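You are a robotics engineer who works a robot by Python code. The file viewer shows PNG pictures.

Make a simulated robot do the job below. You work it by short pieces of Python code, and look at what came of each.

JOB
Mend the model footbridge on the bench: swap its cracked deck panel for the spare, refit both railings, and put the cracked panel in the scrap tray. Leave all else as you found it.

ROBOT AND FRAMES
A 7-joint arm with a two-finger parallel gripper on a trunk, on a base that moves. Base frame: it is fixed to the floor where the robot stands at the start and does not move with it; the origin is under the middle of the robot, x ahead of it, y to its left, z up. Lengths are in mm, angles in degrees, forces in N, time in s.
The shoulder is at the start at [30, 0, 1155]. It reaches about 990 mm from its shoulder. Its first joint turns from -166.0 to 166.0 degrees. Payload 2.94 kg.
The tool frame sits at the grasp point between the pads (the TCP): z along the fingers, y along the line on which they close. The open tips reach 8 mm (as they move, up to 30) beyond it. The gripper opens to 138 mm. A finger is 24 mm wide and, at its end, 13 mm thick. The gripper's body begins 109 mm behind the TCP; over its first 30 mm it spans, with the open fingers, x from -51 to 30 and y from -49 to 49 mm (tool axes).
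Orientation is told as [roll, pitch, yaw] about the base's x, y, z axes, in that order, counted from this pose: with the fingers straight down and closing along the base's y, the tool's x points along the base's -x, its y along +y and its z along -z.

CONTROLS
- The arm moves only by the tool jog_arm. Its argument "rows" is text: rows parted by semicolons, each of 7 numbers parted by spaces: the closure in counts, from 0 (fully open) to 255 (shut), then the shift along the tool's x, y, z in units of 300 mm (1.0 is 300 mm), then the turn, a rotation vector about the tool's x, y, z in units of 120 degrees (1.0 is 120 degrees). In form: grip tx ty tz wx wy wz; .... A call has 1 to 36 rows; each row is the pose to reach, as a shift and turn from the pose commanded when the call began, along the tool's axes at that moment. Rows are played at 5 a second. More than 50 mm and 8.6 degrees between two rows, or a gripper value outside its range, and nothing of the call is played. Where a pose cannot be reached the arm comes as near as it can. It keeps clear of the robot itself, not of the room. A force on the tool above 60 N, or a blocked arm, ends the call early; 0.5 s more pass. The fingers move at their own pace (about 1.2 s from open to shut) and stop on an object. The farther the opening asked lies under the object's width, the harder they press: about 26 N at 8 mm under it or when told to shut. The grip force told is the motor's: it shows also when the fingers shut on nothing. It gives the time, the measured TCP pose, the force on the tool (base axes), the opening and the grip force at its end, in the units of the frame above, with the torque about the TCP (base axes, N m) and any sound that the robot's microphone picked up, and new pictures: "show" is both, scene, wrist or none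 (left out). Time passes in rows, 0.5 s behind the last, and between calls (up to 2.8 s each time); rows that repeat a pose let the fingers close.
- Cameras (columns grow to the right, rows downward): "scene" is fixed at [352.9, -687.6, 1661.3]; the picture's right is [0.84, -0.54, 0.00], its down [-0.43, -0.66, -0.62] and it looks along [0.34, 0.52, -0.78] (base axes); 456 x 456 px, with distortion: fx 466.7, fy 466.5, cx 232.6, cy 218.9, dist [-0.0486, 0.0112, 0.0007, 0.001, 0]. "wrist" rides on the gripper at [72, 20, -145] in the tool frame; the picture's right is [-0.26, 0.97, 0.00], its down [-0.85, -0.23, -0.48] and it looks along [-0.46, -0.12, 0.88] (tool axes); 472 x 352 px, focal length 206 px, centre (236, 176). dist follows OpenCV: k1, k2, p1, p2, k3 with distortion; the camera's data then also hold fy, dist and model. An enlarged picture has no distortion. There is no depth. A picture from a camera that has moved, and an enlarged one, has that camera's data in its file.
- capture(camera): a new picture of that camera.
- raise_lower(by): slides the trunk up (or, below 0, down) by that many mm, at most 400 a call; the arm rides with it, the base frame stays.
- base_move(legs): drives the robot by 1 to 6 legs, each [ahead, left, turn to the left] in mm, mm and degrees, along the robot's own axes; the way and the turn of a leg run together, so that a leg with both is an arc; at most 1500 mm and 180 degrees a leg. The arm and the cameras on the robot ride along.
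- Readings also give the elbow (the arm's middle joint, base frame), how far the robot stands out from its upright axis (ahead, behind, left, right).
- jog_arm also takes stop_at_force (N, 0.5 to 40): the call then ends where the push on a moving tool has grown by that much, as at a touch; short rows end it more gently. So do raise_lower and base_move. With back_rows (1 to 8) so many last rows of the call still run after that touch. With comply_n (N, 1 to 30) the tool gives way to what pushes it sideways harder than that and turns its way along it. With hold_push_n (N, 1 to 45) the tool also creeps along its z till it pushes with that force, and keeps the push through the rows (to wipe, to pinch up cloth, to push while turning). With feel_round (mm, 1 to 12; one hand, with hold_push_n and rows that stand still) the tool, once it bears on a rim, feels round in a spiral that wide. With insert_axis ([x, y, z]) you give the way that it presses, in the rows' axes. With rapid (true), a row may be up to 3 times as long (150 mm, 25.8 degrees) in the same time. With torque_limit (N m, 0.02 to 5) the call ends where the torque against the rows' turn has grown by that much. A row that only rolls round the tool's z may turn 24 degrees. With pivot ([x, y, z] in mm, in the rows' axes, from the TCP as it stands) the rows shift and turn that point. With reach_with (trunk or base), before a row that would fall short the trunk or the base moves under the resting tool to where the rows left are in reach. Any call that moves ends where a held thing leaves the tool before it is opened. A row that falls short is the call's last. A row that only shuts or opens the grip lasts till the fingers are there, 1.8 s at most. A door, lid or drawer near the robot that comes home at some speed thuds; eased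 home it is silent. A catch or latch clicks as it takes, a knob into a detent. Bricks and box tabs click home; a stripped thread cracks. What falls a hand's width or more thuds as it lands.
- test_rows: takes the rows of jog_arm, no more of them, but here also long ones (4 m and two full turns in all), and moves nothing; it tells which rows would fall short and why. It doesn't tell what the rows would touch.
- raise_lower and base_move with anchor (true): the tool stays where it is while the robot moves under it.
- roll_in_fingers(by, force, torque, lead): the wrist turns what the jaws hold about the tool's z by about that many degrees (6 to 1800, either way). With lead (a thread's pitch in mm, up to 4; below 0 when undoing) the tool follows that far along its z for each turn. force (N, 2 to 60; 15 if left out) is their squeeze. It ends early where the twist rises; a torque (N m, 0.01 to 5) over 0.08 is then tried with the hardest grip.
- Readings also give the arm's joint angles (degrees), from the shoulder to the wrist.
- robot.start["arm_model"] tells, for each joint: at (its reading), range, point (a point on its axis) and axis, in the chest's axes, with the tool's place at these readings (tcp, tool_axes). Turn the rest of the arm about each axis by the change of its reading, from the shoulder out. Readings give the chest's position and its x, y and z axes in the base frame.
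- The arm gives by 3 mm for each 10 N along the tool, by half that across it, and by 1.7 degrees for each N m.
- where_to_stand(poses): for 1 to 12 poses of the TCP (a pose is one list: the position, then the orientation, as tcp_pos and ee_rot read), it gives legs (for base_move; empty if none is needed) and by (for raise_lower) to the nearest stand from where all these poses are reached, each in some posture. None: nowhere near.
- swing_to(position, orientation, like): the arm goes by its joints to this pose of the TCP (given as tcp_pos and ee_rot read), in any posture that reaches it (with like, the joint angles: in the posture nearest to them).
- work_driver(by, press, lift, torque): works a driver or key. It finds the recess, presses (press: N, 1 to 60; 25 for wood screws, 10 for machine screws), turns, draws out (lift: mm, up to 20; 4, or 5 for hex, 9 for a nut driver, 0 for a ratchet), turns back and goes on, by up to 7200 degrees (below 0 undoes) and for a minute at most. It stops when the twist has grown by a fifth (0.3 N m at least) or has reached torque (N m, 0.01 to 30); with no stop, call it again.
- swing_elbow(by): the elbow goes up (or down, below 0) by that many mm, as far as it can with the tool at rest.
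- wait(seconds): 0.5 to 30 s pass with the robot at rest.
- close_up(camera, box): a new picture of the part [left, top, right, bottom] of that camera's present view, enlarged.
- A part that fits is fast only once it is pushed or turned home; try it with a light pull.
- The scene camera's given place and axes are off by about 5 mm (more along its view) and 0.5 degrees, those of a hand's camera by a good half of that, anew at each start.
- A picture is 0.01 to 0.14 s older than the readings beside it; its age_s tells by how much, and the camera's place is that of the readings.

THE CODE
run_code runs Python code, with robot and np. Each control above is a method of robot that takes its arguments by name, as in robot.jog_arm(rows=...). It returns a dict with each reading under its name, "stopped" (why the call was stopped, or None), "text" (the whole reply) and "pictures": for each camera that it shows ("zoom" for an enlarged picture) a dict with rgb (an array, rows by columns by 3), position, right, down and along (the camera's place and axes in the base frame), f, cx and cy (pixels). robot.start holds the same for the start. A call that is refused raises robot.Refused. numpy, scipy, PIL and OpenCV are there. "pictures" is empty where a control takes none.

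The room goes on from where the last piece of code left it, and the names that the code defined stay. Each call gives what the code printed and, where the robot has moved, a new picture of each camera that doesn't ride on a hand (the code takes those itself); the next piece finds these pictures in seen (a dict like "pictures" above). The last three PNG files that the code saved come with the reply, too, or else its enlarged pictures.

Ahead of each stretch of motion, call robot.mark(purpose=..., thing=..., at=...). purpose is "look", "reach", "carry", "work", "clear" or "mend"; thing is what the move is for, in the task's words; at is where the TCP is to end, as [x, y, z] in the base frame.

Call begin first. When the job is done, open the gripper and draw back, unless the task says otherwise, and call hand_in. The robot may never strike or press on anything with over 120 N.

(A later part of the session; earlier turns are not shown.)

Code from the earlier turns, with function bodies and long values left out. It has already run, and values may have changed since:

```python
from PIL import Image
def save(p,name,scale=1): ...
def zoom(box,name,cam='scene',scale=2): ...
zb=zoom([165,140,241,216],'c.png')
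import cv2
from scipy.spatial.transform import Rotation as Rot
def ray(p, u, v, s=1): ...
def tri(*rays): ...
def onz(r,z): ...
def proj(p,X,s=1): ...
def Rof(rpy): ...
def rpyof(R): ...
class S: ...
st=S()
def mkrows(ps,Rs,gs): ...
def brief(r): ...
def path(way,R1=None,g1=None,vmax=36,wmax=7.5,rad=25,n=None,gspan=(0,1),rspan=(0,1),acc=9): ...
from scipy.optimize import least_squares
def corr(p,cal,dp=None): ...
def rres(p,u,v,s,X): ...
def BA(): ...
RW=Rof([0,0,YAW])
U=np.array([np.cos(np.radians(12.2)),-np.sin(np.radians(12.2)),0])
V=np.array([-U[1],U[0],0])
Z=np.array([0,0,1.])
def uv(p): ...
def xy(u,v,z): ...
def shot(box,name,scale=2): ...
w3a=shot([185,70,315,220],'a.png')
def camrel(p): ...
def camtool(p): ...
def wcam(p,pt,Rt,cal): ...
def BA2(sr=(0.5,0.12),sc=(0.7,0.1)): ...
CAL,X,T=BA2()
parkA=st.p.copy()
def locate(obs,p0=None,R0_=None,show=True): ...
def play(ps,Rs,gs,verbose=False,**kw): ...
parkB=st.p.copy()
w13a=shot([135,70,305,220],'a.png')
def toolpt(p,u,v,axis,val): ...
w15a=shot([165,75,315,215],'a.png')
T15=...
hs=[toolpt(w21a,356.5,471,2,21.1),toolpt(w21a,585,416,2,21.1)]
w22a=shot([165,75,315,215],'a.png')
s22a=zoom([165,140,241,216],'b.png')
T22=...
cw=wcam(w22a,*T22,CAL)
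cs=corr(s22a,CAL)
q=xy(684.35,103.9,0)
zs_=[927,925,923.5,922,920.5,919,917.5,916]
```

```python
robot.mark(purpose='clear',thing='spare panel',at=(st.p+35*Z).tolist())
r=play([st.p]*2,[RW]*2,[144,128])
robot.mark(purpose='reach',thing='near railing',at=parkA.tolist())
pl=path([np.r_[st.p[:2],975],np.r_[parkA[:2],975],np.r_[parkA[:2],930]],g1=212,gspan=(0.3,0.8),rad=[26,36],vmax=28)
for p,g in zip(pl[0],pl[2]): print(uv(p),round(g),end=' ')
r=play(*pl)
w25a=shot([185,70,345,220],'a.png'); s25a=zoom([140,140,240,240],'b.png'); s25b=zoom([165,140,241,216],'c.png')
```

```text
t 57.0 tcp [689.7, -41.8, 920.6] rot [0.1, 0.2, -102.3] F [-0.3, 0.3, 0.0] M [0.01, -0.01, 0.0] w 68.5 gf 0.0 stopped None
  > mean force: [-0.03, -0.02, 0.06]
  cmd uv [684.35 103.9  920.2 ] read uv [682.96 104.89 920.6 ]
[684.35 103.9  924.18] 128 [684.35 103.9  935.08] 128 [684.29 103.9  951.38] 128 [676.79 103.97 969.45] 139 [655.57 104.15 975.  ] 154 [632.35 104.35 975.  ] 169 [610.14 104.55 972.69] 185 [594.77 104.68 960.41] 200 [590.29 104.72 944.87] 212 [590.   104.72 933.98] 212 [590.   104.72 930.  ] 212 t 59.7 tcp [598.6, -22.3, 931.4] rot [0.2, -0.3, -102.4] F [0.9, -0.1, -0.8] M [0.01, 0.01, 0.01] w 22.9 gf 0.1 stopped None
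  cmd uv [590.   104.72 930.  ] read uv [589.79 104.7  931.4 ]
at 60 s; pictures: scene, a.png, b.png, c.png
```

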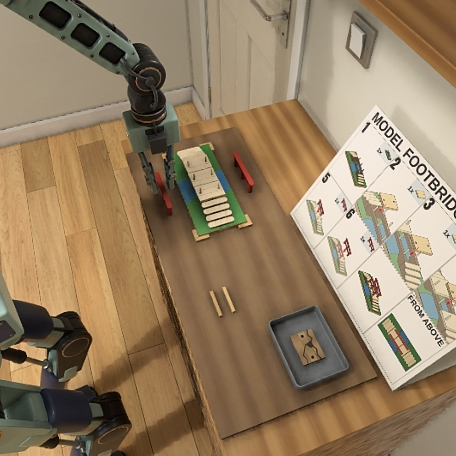

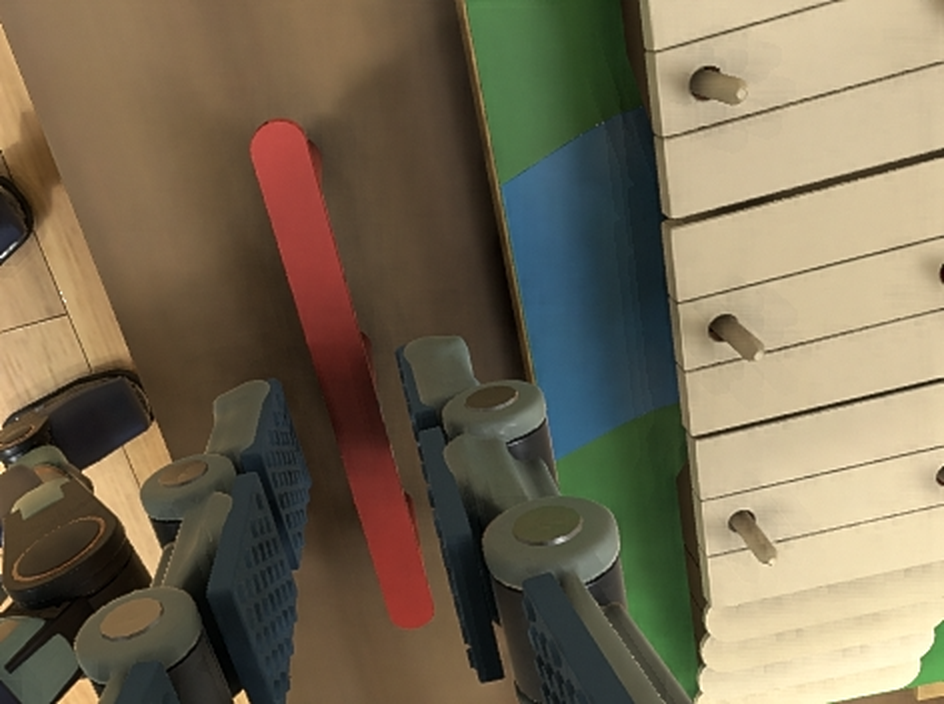

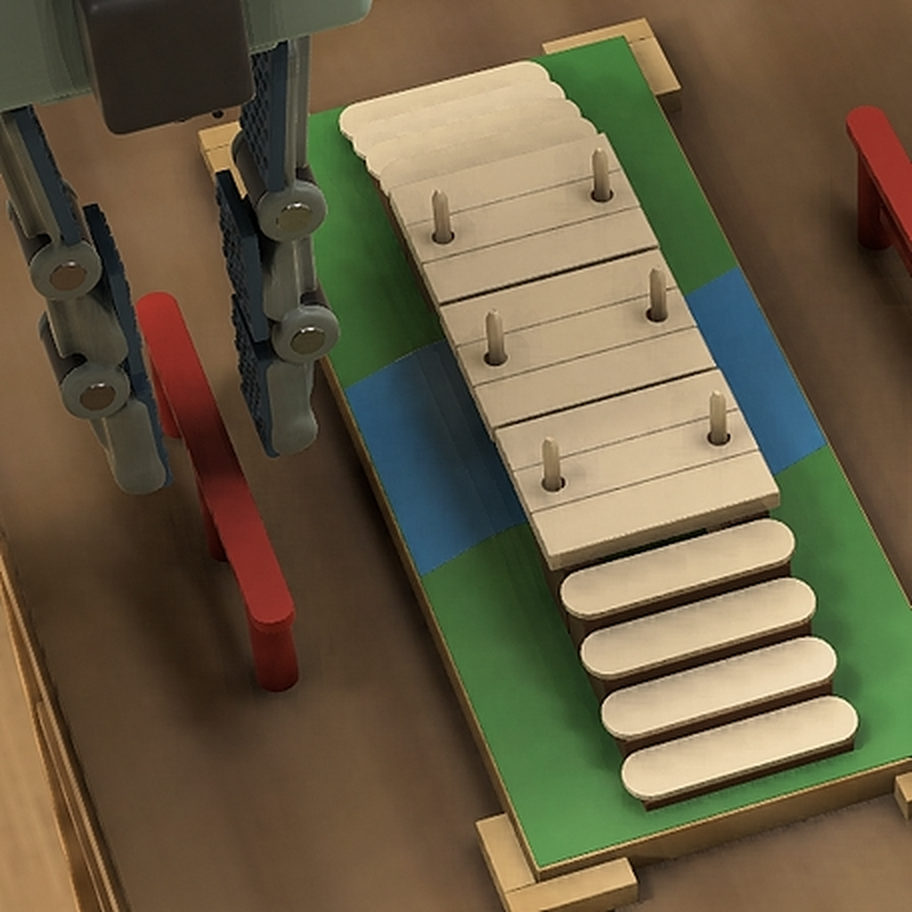

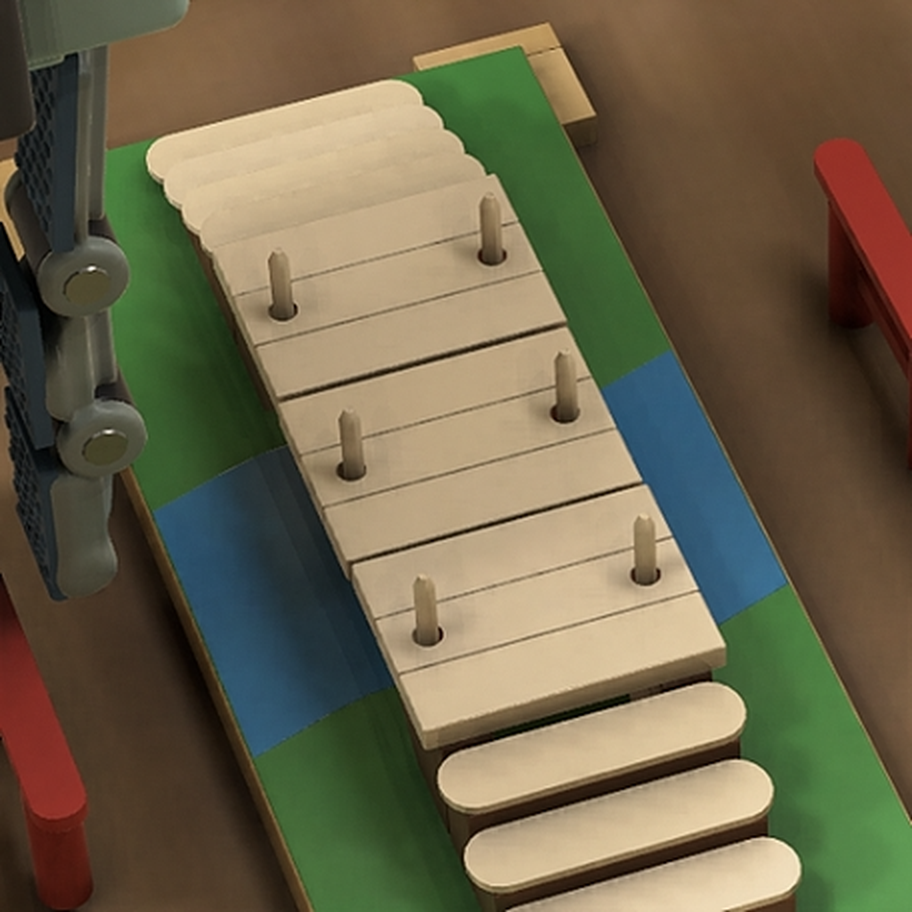

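```python
T25=locate([('riv-+',w25a,503,185),('riv--',w25a,557,459),('PA+',w25a,741,94),('PA0',w25a,759,355),('PA-',w25a,771,560),('d--',w25a,711,607)])
cw=wcam(w25a,*T25,CAL); cs=corr(s25a,CAL)
for a,b in [((277.5,148),(157,307)),((411,609),(273,606))]:
    Xp,e=tri(ray(cw,*a,2),ray(cs,*b,2)); print('rail end',uv(Xp),e, 'tool',T25[1].T@(Xp-T25[0]))
print('first grip',toolpt(w3a,345.5,171,2,14.1),toolpt(w3a,487,673,2,14.1))
```

```text
tool uv [589.59 105.08 931.84] [  -0.12   -0.09 -102.39] minus cmd [-0.41  0.35  1.84]  tip-centre [589.53 105.03 901.84] res [0.11 0.72 0.17 0.35 0.36 0.83]
rail end [589.68 156.96 894.79] [0.39, 0.39] tool [51.94 -0.   36.96]
rail end [590.17  52.49 895.32] [0.42, 0.42] tool [-52.53   0.82  36.6 ]
first grip [51.66  0.37 14.1 ] [-52.94  -0.08  14.1 ]
at 60 s; pictures: none, as the robot has not moved
```

```python
gA2=xy(590.35,104.4,908.3)
robot.mark(purpose='reach',thing='near railing',at=gA2.tolist())
ps,Rs,gs=path([gA2],n=5)
r=play(ps+[gA2]*2,Rs+[RW]*2,gs+[255]*2)
w26a=shot([185,70,345,220],'a.png'); s26a=zoom([130,160,206,236],'b.png')
```

```text
t 61.9 tcp [597.6, -22.8, 909.1] rot [0.1, -0.3, -102.4] F [0.5, -0.6, 0.2] M [0.0, 0.0, 0.0] w 10.1 gf 26.2 stopped None
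  > mean force: [0.29, 0.01, -0.11]
  cmd uv [590.35 104.4  908.3 ] read uv [588.92 104.   909.1 ]
at 62 s; pictures: scene, a.png, b.png
```

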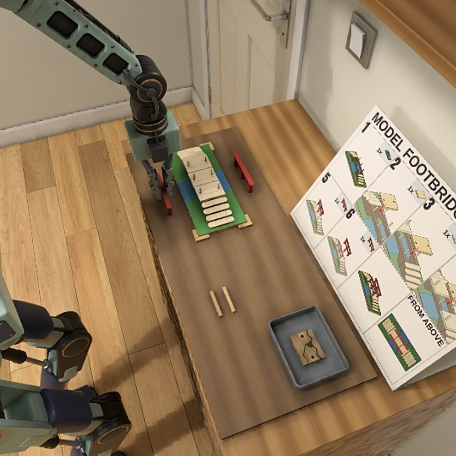

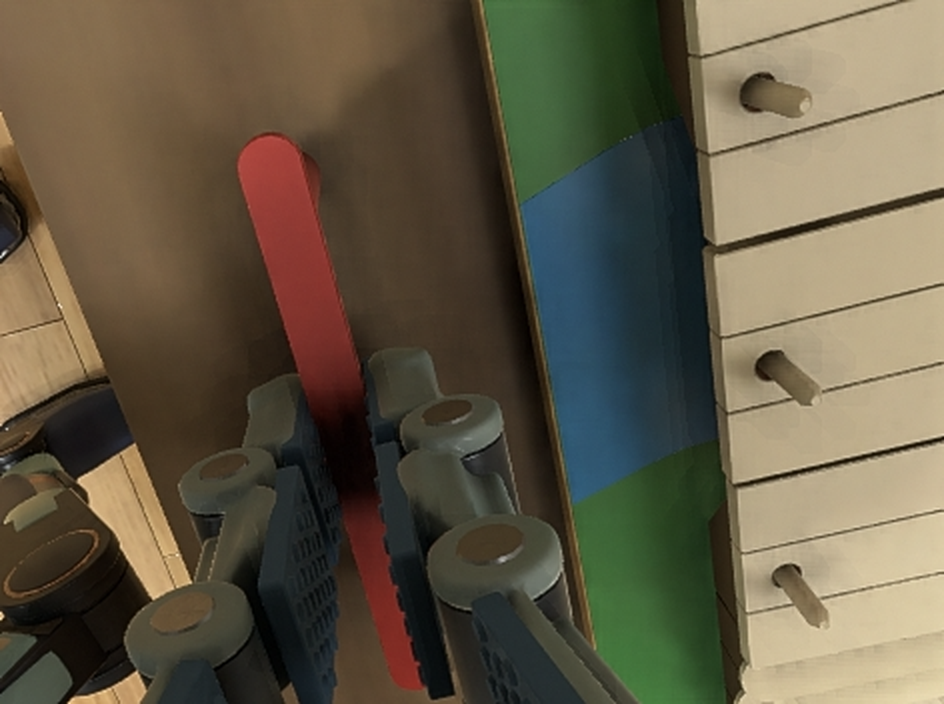

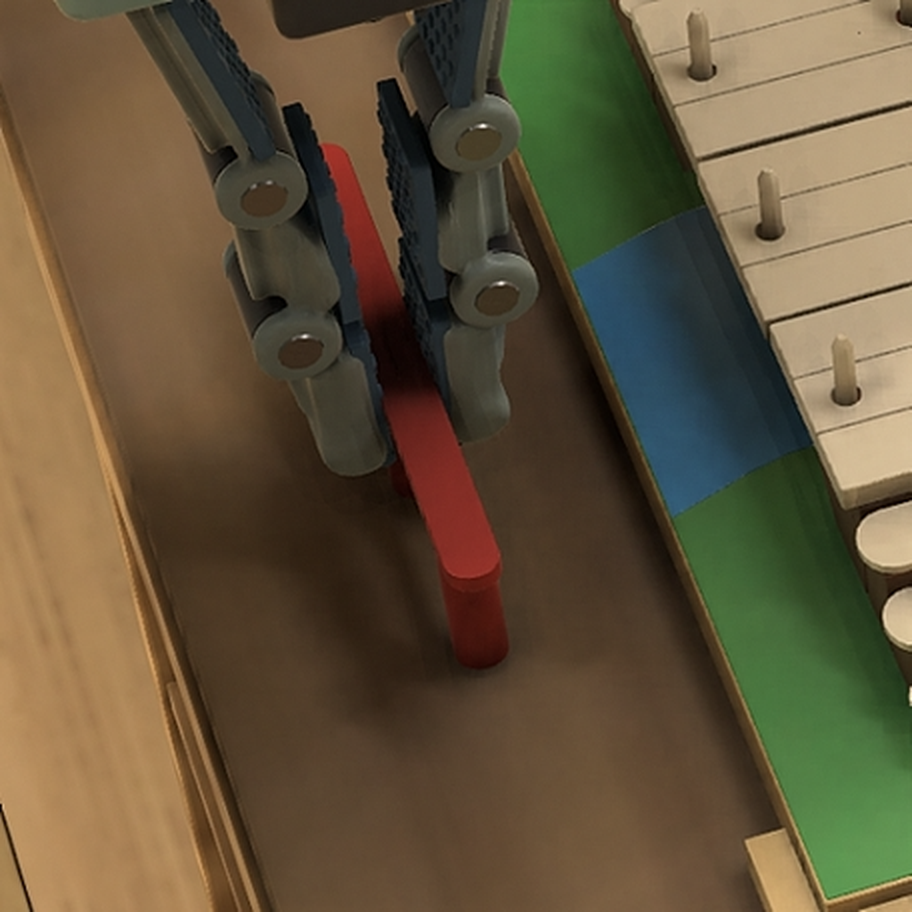

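```python
tA=xy(663.2,104.3,950)
robot.mark(purpose='carry',thing='near railing',at=tA.tolist())
pl=path([np.r_[gA2[:2],995],np.r_[tA[:2],995],np.r_[tA[:2],971]],rad=[36,20],vmax=28)
for p in pl[0]: print(uv(p),end=' ')
r=play(*pl)
w27a=shot([185,70,315,220],'a.png'); s27a=zoom([165,140,241,216],'b.png')
```

```text
[590.35 104.4  912.08] [590.35 104.4  922.46] [590.35 104.4  937.95] [590.35 104.4  957.11] [593.88 104.4  978.  ] [609.76 104.37 992.45] [630.84 104.34 995.  ] [649.95 104.32 994.29] [661.49 104.3  984.94] [663.2  104.3  974.78] [663.2 104.3 971. ] t 64.5 tcp [669.4, -38.0, 971.1] rot [0.2, -0.3, -102.3] F [0.4, 0.3, 0.4] M [-0.02, 0.01, 0.02] w 10.1 gf 26.3 stopped None
  cmd uv [663.2 104.3 971. ] read uv [662.31 104.32 971.1 ]
at 65 s; pictures: scene, a.png, b.png
```

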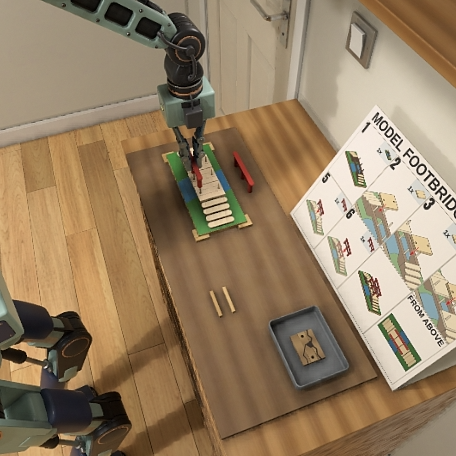

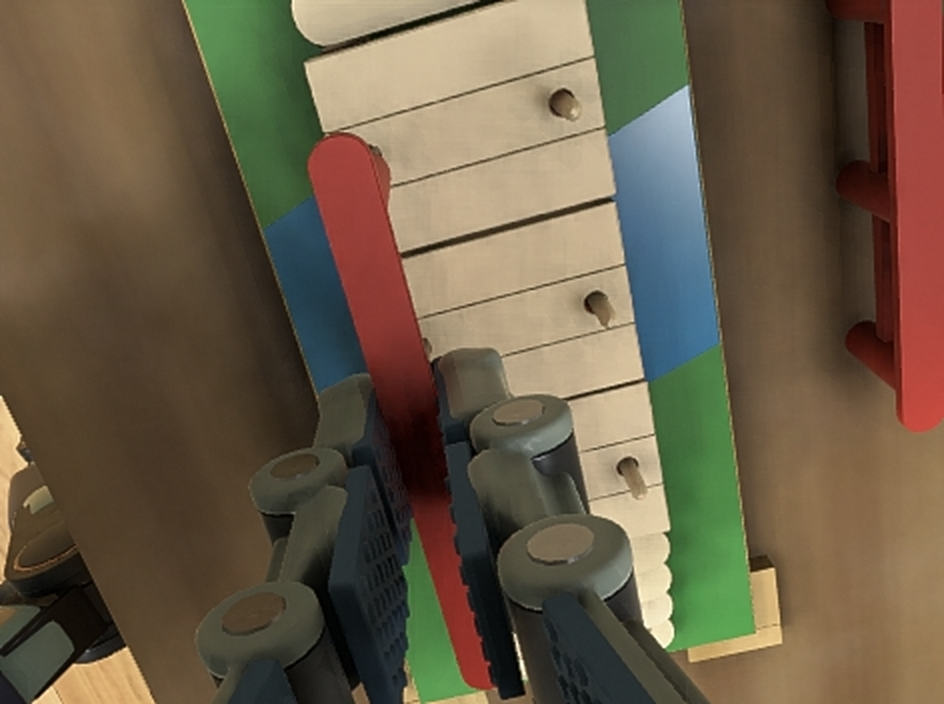

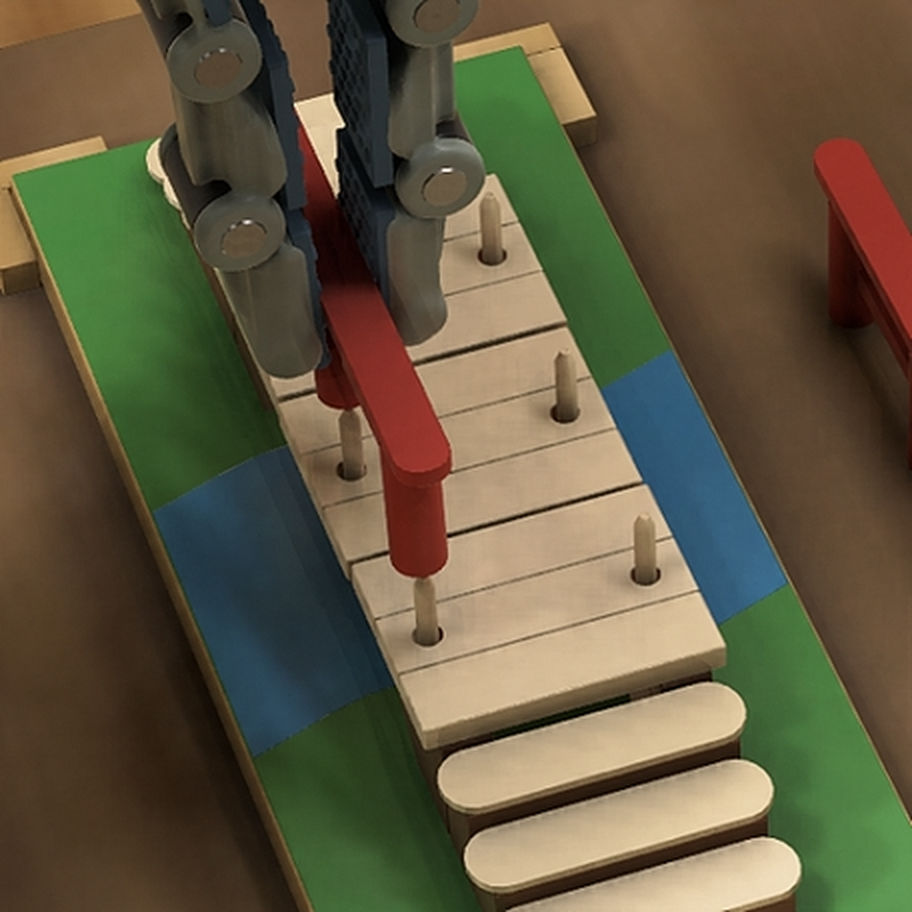

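```python
T27=locate([('d-+',w27a,304,65),('riv-+',w27a,265,229),('riv++',w27a,688,85),('riv+-',w27a,721,345),('d+-',w27a,669,531),('PB+',w27a,570,114),('PB0',w27a,607,323),('PB-',w27a,641,494)])
B_=np.c_[U,V,Z]
def railfit(obs,c0,pegs):
    M={'t+':(0,52.25,36.3),'t-':(0,-52.25,36.3),'f+':(0,44,0),'f0':(0,0,0),'f-':(0,-44,0)}
    def W(x,m): return c0+B_@(x[:3]+Rot.from_rotvec(x[3:],degrees=True).apply(m))
    def f(x): return np.concatenate([x[3:]/np.array([1,1.5,1])]+[rres(c,u,v,2,W(x,M[n]))/0.25 for n,c,u,v in obs])
    sol=least_squares(f,np.zeros(6)); x=sol.x
    print('rot about u,v,z',x[3:],'res',np.linalg.norm(sol.fun[3:].reshape(-1,3),axis=1)*.25)
    for n,pg in zip(('f+','f0','f-'),pegs): print(n,uv(W(x,M[n])),'minus peg',uv(W(x,M[n])-X[pg]))
    return lambda m:W(x,m)
def overlay(p,c,W,name):
    im=np.array(Image.fromarray(p['rgb']).resize((p['rgb'].shape[1]*2,p['rgb'].shape[0]*2),Image.LANCZOS))
    a=np.linspace(0,2*np.pi,24,endpoint=False)
    for v_,z_,r_ in [(44,0,5),(0,0,5),(-44,0,5),(52.25,36.3,5.5),(-52.25,36.3,5.5)]:
        for q in proj(c,[W((r_*np.cos(t),v_+r_*np.sin(t),z_)) for t in a],2): cv2.circle(im,(int(round(q[0])),int(round(q[1]))),1,(0,255,255),-1)
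    Image.fromarray(im).save(name)
cw=wcam(w27a,*T27,CAL); cs=corr(s27a,CAL)
Wr=railfit([('t+',cw,342,167),('t-',cw,487,674),('t-',cs,423,452),('f-',cs,419.5,557),('f0',cs,343,390)],xy(663,104.8,921),('PA+','PA0','PA-'))
overlay(w27a,cw,Wr,'a.png'); overlay(s27a,cs,Wr,'b.png')
print('check, seated at first:'); c3w=wcam(w3a,*T[3],CAL); czb=corr(zb,CAL)
_=railfit([('t+',c3w,345.5,171),('t-',c3w,487,673),('t-',czb,433,533),('f-',czb,428.5,634),('f0',czb,353,468)],xy(663,104.8,901),('PA+','PA0','PA-'))
```

```text
tool uv [663.31 103.89 972.1 ] [  -0.51    0.14 -102.4 ] minus cmd [ 0.11 -0.41  1.1 ]  tip-centre [663.04 103.96 942.1 ] res [0.26 0.09 0.08 0.57 0.08 0.55 0.52 0.22]
rot about u,v,z [ 0.38  0.81 -0.33] res [0.22 0.3  0.41 0.32 0.33]
f+ [662.84 148.37 923.34] minus peg [-0.09 -0.22  6.1 ]
f0 [662.58 104.37 923.05] minus peg [-0.77 -0.49  5.57]
f- [662.32  60.38 922.76] minus peg [-0.75 -0.49  5.82]
check, seated at first:
rot about u,v,z [0.45 0.14 0.05] res [0.08 0.11 0.14 0.21 0.18]
f+ [663.05 148.94 901.83] minus peg [  0.13   0.35 -15.4 ]
f0 [663.09 104.95 901.49] minus peg [ -0.26   0.08 -16.  ]
f- [663.13  60.95 901.14] minus peg [  0.05   0.08 -15.8 ]
at 65 s; pictures: a.png, b.png
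```

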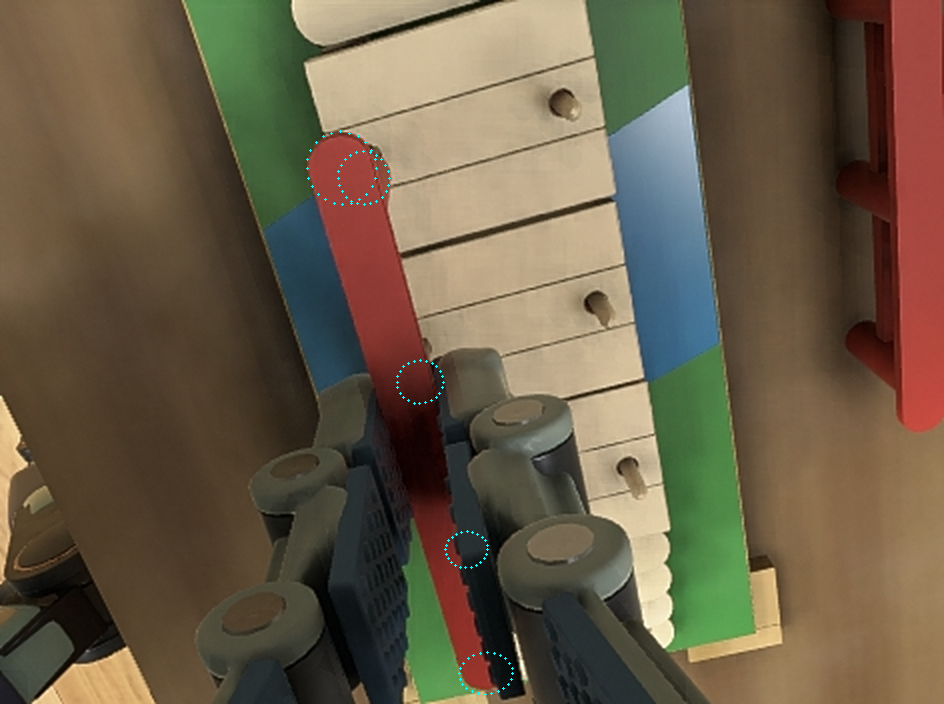

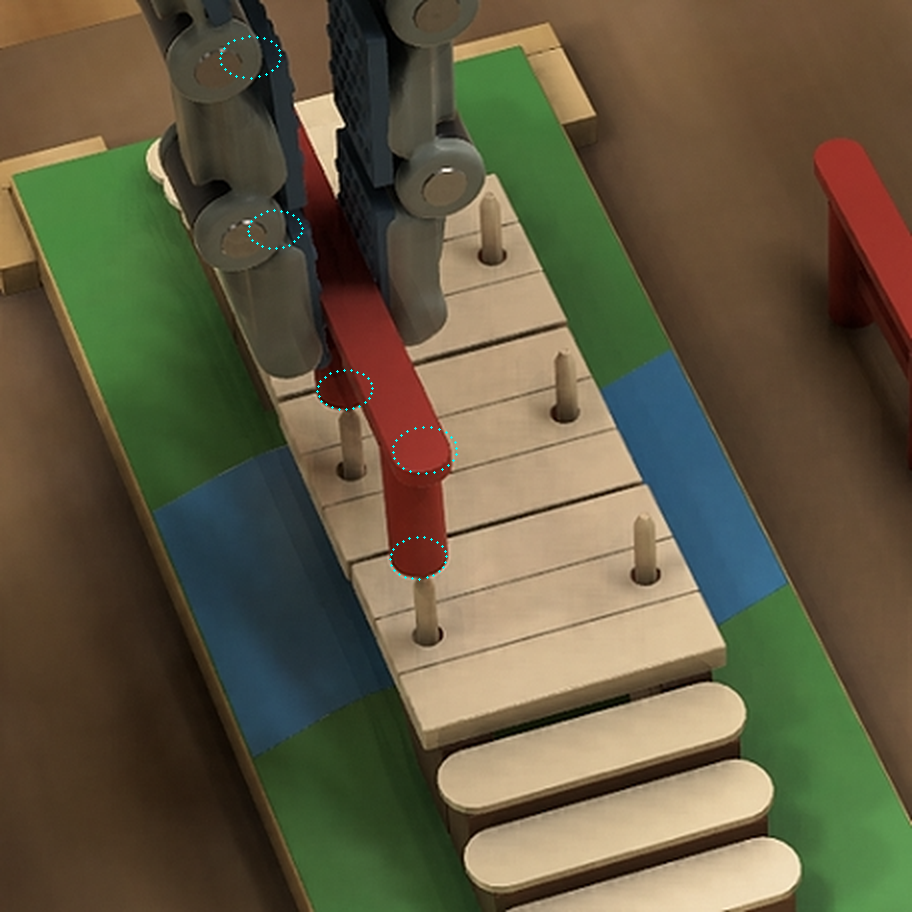

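```python
q=xy(663.7,104.7,0); RA=Rof([0,0,-101.95])
zs_=[969,967,965,963,961,958,955,952.5,951,949.5,948,946.5,945]
r=play([np.r_[q[:2],z] for z in zs_],[RA]*len(zs_),[255]*len(zs_),stop_at_force=5)
w28a=shot([185,70,315,220],'a.png'); s28a=zoom([165,140,241,216],'b.png')
```

```text
t 67.6 tcp [670.8, -38.8, 950.8] rot [0.1, -0.2, -102.4] F [0.6, 0.9, 0.0] M [0.04, 0.01, -0.01] w 10.1 gf 26.0 stopped stopped in row 13: the force on the tool changed by as much as was asked; the commanded pose now lies on the row's line, as far along as the tool got
  cmd uv [663.7 104.7 950.3] read uv [663.85 103.83 950.8 ]
at 68 s; pictures: scene, a.png, b.png
```

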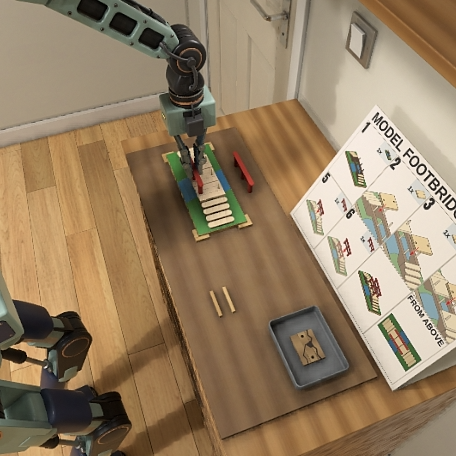

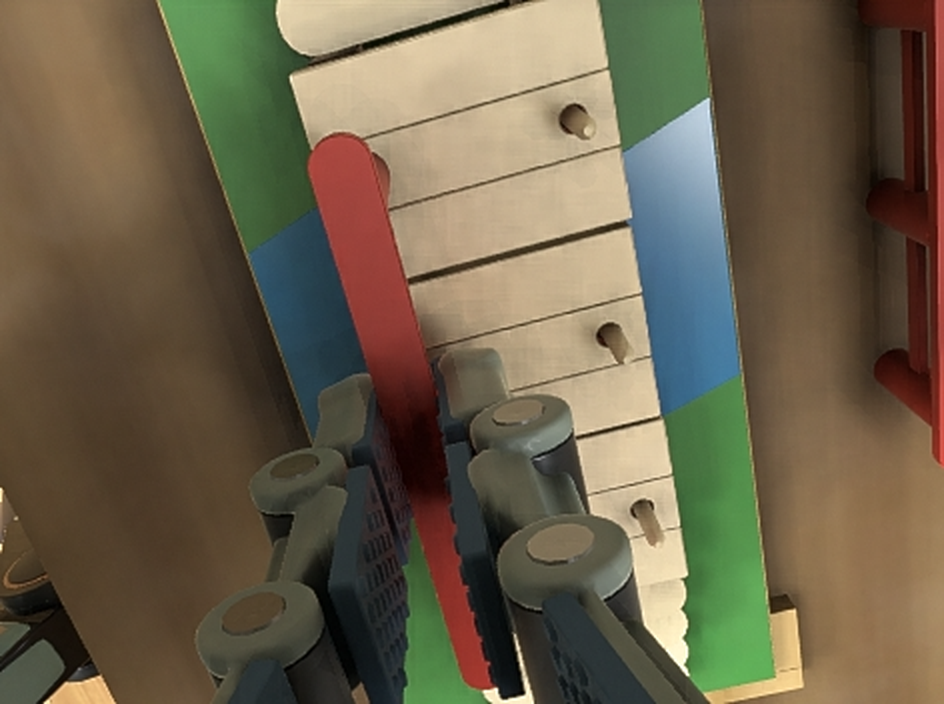

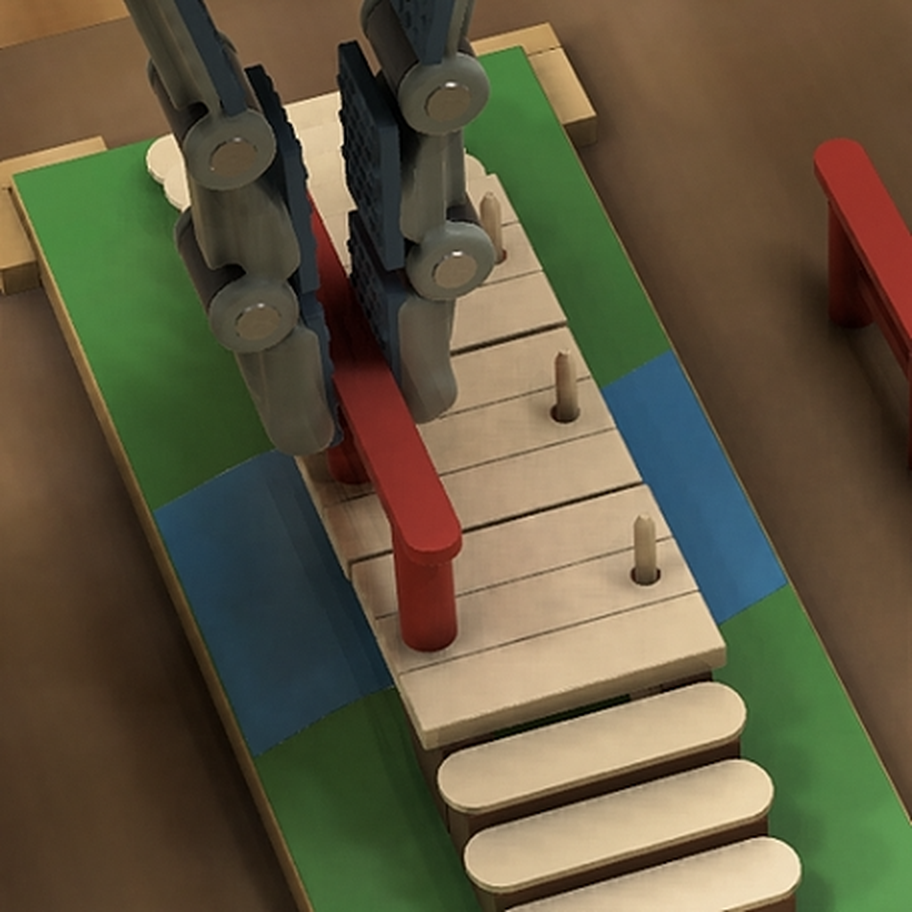

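```python
robot.mark(purpose='clear',thing='near railing',at=(st.p+35*Z).tolist())
r=play([st.p]*3,[st.R]*3,[236,224,212])
robot.mark(purpose='reach',thing='far railing',at=parkB.tolist())
pl=path([np.r_[st.p[:2],995],np.r_[parkB[:2],990],np.r_[parkB[:2],930]],R1=RW,rad=[24,45],vmax=30)
for p in pl[0]: print(uv(p),end=' ')
r=play(*pl)
w29a=shot([135,70,305,220],'a.png'); s29a=zoom([175,125,265,215],'b.png'); s29b=zoom([165,140,241,216],'c.png')
```

```text
t 68.8 tcp [670.7, -38.8, 950.8] rot [0.0, -0.1, -102.0] F [-0.4, 1.3, -1.0] M [0.04, -0.01, 0.01] w 23.5 gf 0.1 stopped None
  > mean force: [0.37, -0.14, 0.09]
  cmd uv [663.7 104.7 950.3] read uv [663.75 103.81 950.8 ]
[663.7  104.7  954.15] [663.7  104.7  964.78] [664.99 104.7  980.72] [679.2 104.7 993.4] [701.99 104.7  993.35] [726.18 104.7  992.31] [750.18 104.7  989.69] [769.6 104.7 978.3] [778.37 104.7  960.42] [780.   104.7  944.48] [780.   104.7  933.85] [780.  104.7 930. ] t 71.6 tcp [783.4, -62.7, 929.5] rot [0.0, -0.1, -102.0] F [0.8, 0.4, 0.1] M [0.02, 0.02, 0.05] w 23.5 gf 0.1 stopped None
  cmd uv [780.  104.7 930. ] read uv [778.96 104.27 929.5 ]
at 72 s; pictures: scene, a.png, b.png, c.png
```

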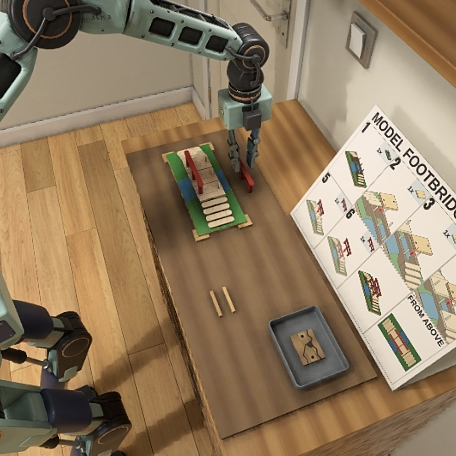

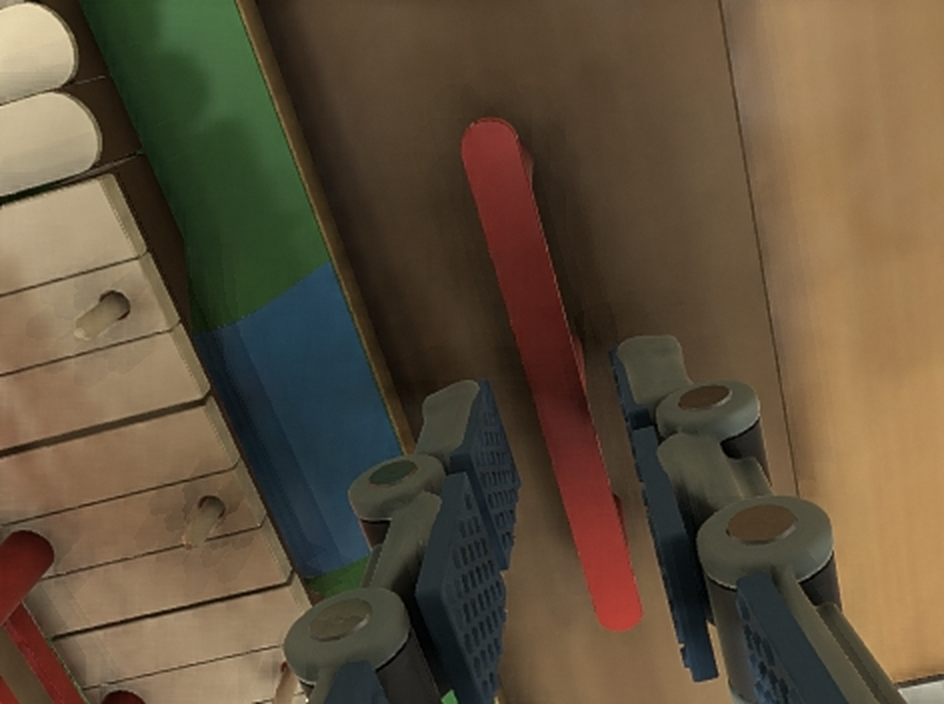

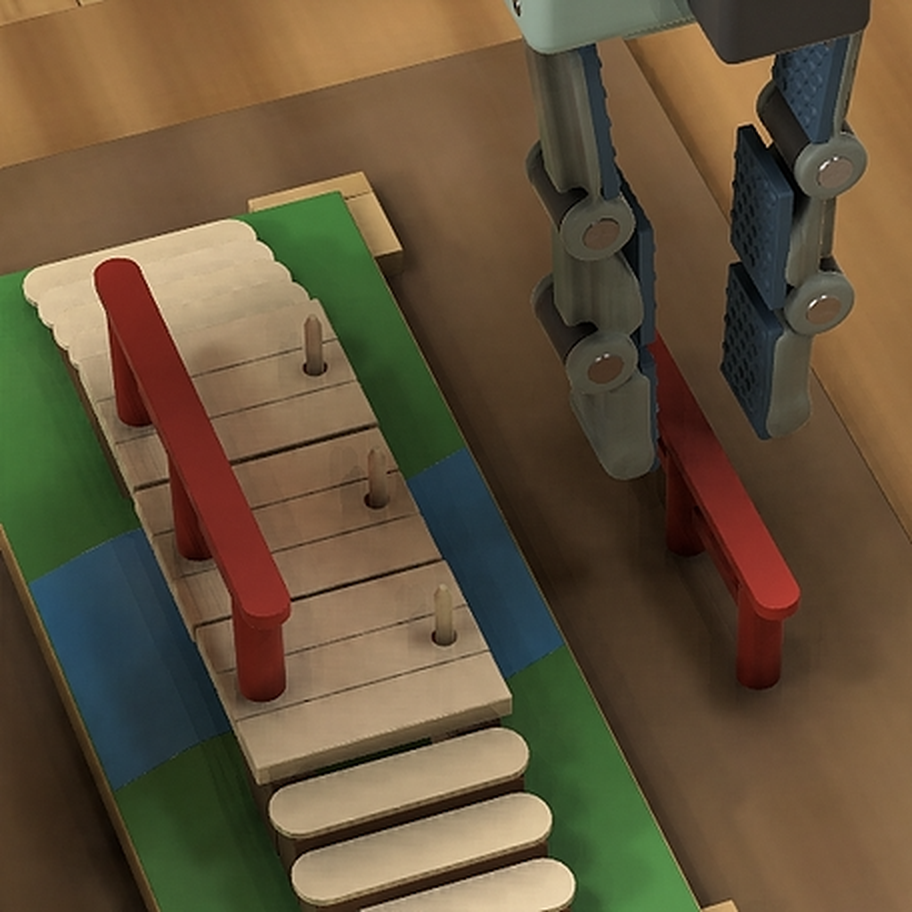

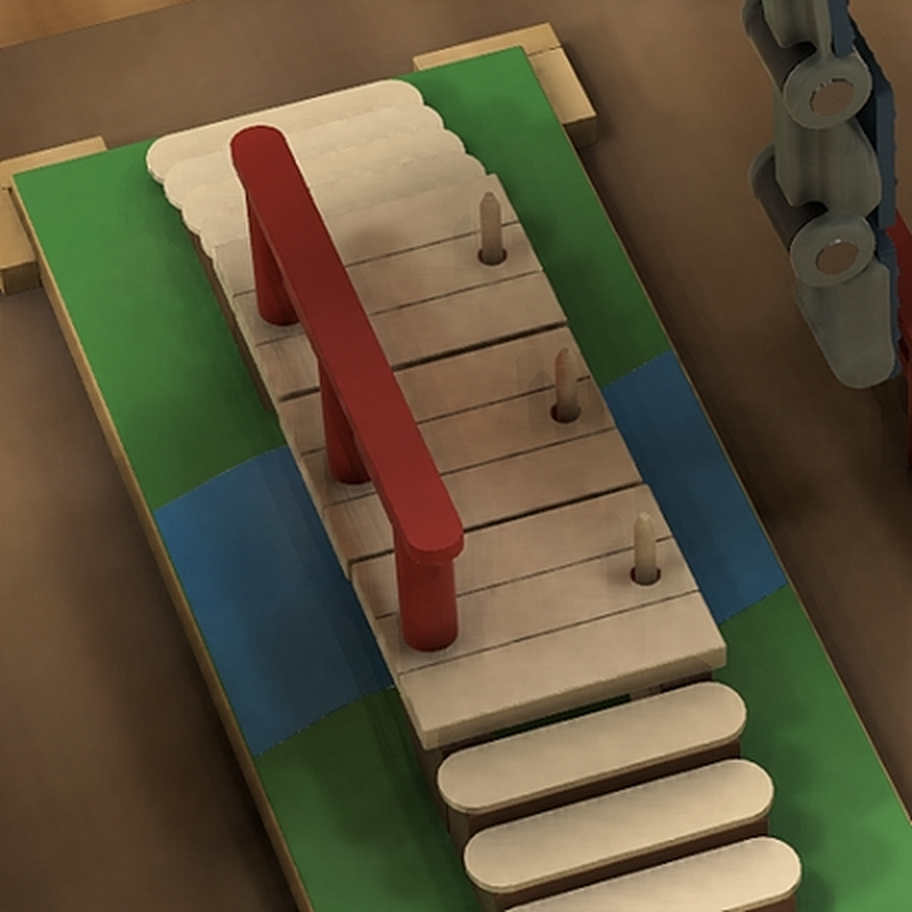

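```python
print(toolpt(w29a,490,146,2,35.0),toolpt(w29a,618,612,2,35.0), toolpt(w13a,483.5,168,2,13.8),toolpt(w13a,626,672,2,13.8))
gB2=parkB.copy()
robot.mark(purpose='reach',thing='far railing',at=gB2.tolist())
ps,Rs,gs=path([gB2],n=5)
r=play(ps+[gB2]*2,Rs+[RW]*2,gs+[255]*2)
w30a=shot([135,70,305,220],'a.png'); s30a=zoom([175,125,265,215],'b.png')
```

```text
[52.53  0.12 35.  ] [-51.91  -0.56  35.  ] [52.27  0.1  13.8 ] [-52.35  -0.36  13.8 ]
t 73.7 tcp [784.5, -63.2, 909.3] rot [0.0, -0.1, -102.0] F [0.8, 0.1, 0.6] M [0.0, 0.03, -0.01] w 9.9 gf 26.1 stopped None
  > mean force: [-0.09, -0.39, -0.53]
  cmd uv [780.  104.7 908.5] read uv [780.14 104.01 909.3 ]
at 74 s; pictures: scene, a.png, b.png
```

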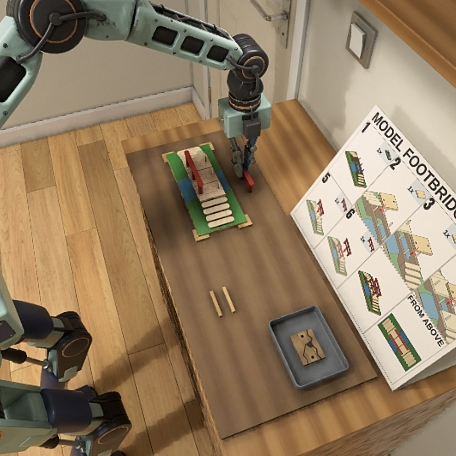

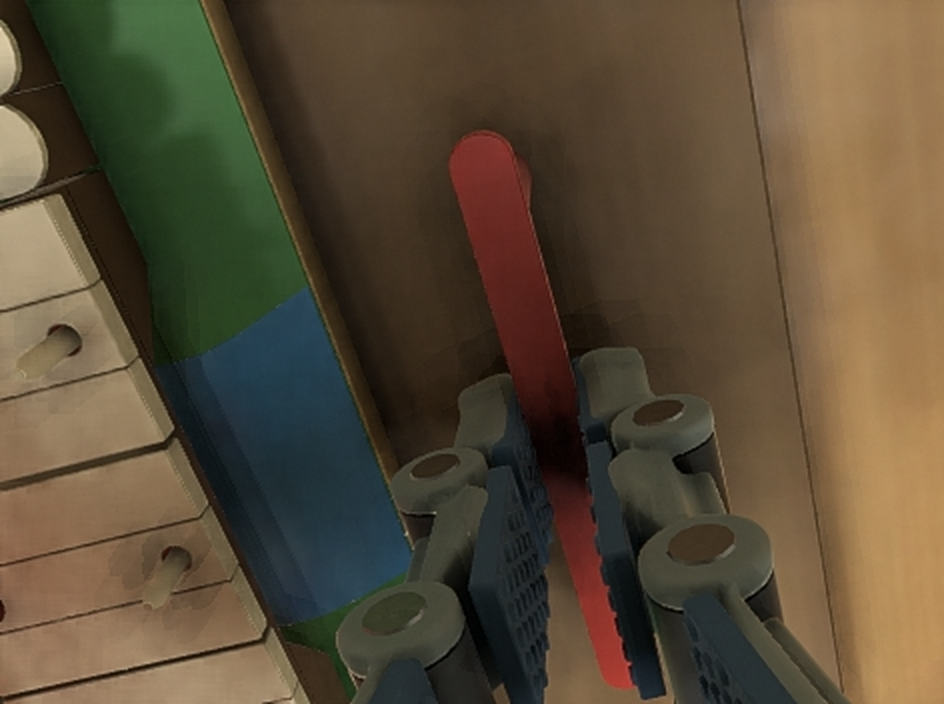

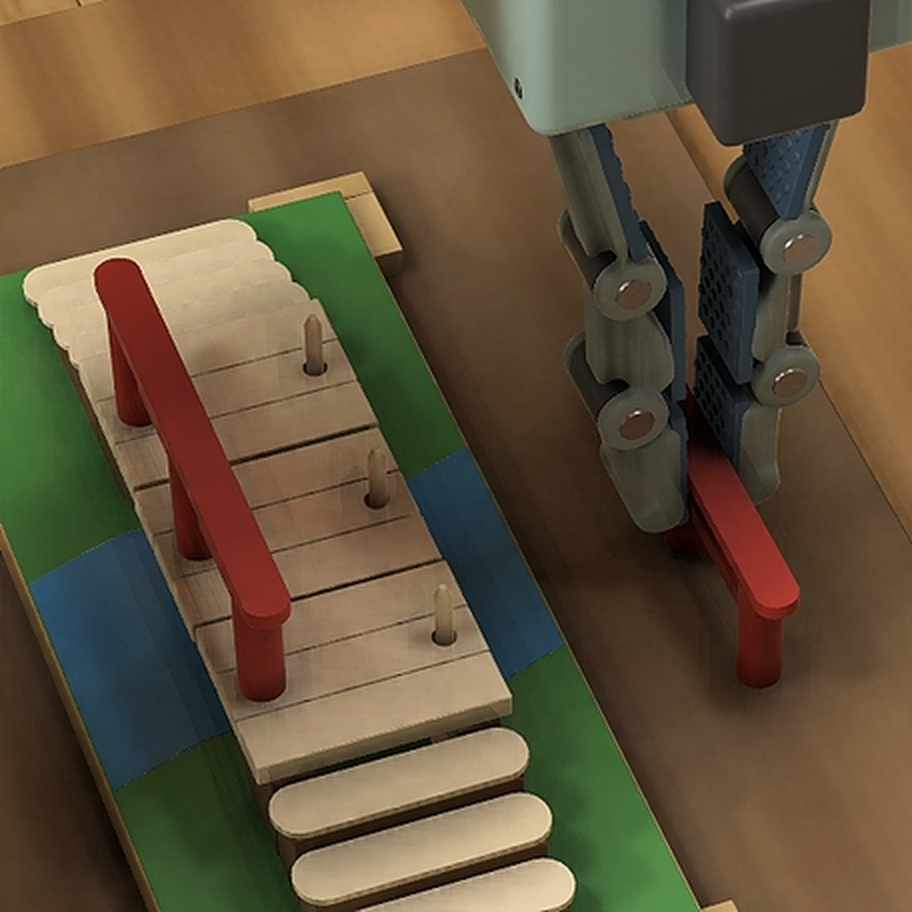

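```python
tB=xy(705.3,104.6,950)
robot.mark(purpose='carry',thing='far railing',at=tB.tolist())
pl=path([np.r_[gB2[:2],995],np.r_[tB[:2],995],np.r_[tB[:2],971]],rad=[36,20],vmax=28)
r=play(*pl)
w31a=shot([165,70,315,220],'a.png'); s31a=zoom([165,140,241,216],'b.png')
```

```text
t 76.4 tcp [711.1, -46.3, 970.3] rot [0.0, -0.1, -102.0] F [-1.1, -0.8, 0.0] M [0.02, 0.0, 0.01] w 9.9 gf 26.3 stopped None
  cmd uv [705.3 104.6 971. ] read uv [704.82 105.02 970.3 ]
at 76 s; pictures: scene, a.png, b.png
```

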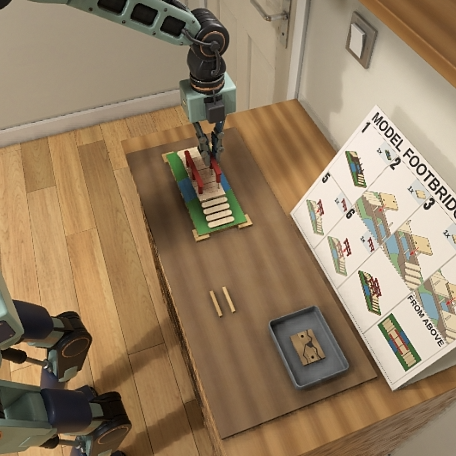

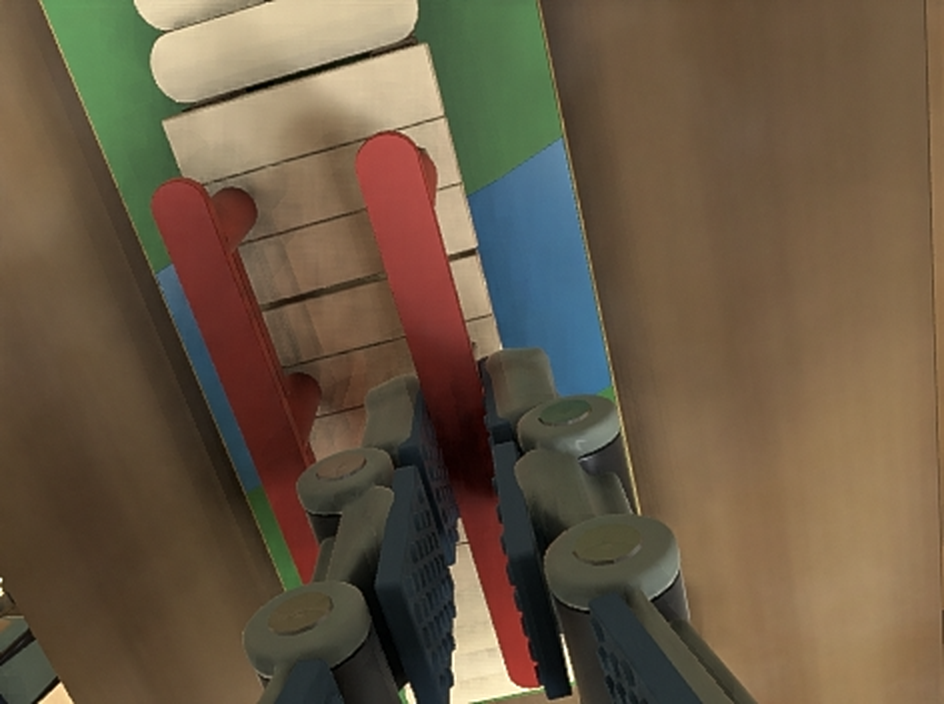

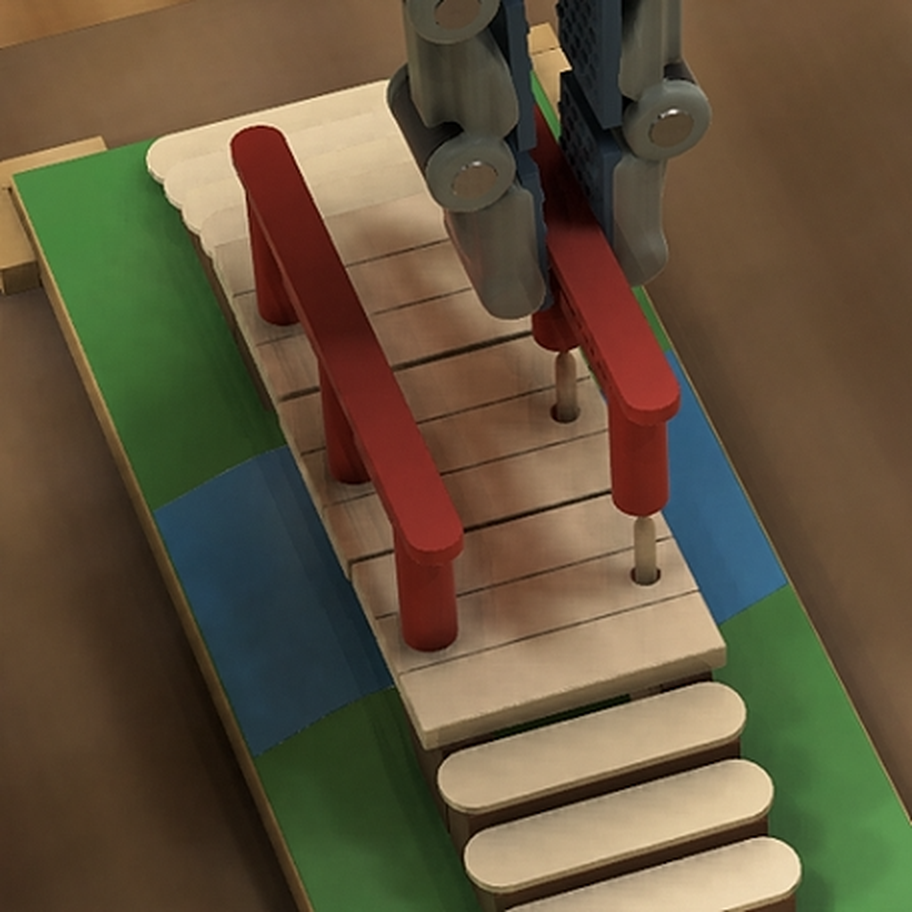

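```python
X['d++']=onz(ray(wcam(w15a,*T15,CAL),556,8,2),900.75); print(uv(X['d++']))
T31=locate([('d-+',w31a,163,122),('d++',w31a,428,45),('riv-+',w31a,157,275),('riv++',w31a,561,139),('riv+-',w31a,610,386),('riv--',w31a,246,494)])
cw=wcam(w31a,*T31,CAL); cs=corr(s31a,CAL)
Wr=railfit([('t+',cw,390,165),('t-',cw,532,671),('t-',cs,651,391),('f-',cs,641,496),('f0',cs,559,332)],xy(705,104.8,921),('PB+','PB0','PB-'))
overlay(w31a,cw,Wr,'a.png'); overlay(s31a,cs,Wr,'b.png')
print('A+ now',[uv(tri(ray(cw,180,206,2),ray(cs,257,145,2))[0])],'was',uv(X['A+']))
```

```text
[712.98 169.38 900.75]
tool uv [704.19 104.16 970.85] [   0.36    0.33 -102.  ] minus cmd [-1.11 -0.44 -0.15]  tip-centre [704.38 104.34 940.85] res [0.15 0.4  0.16 0.13 0.12 0.27]
rot about u,v,z [ 0.74 -0.4   0.  ] res [0.16 0.26 0.14 0.33 0.27]
f+ [704.68 149.51 922.69] minus peg [-0.43  0.91  4.96]
f0 [704.69 105.51 922.12] minus peg [-0.29  0.65  4.37]
f- [704.69  61.52 921.56] minus peg [-0.36  0.26  4.34]
A+ now [array([663.2 , 157.18, 937.03])] was [663.06 156.89 937.04]
at 76 s; pictures: a.png, b.png
```

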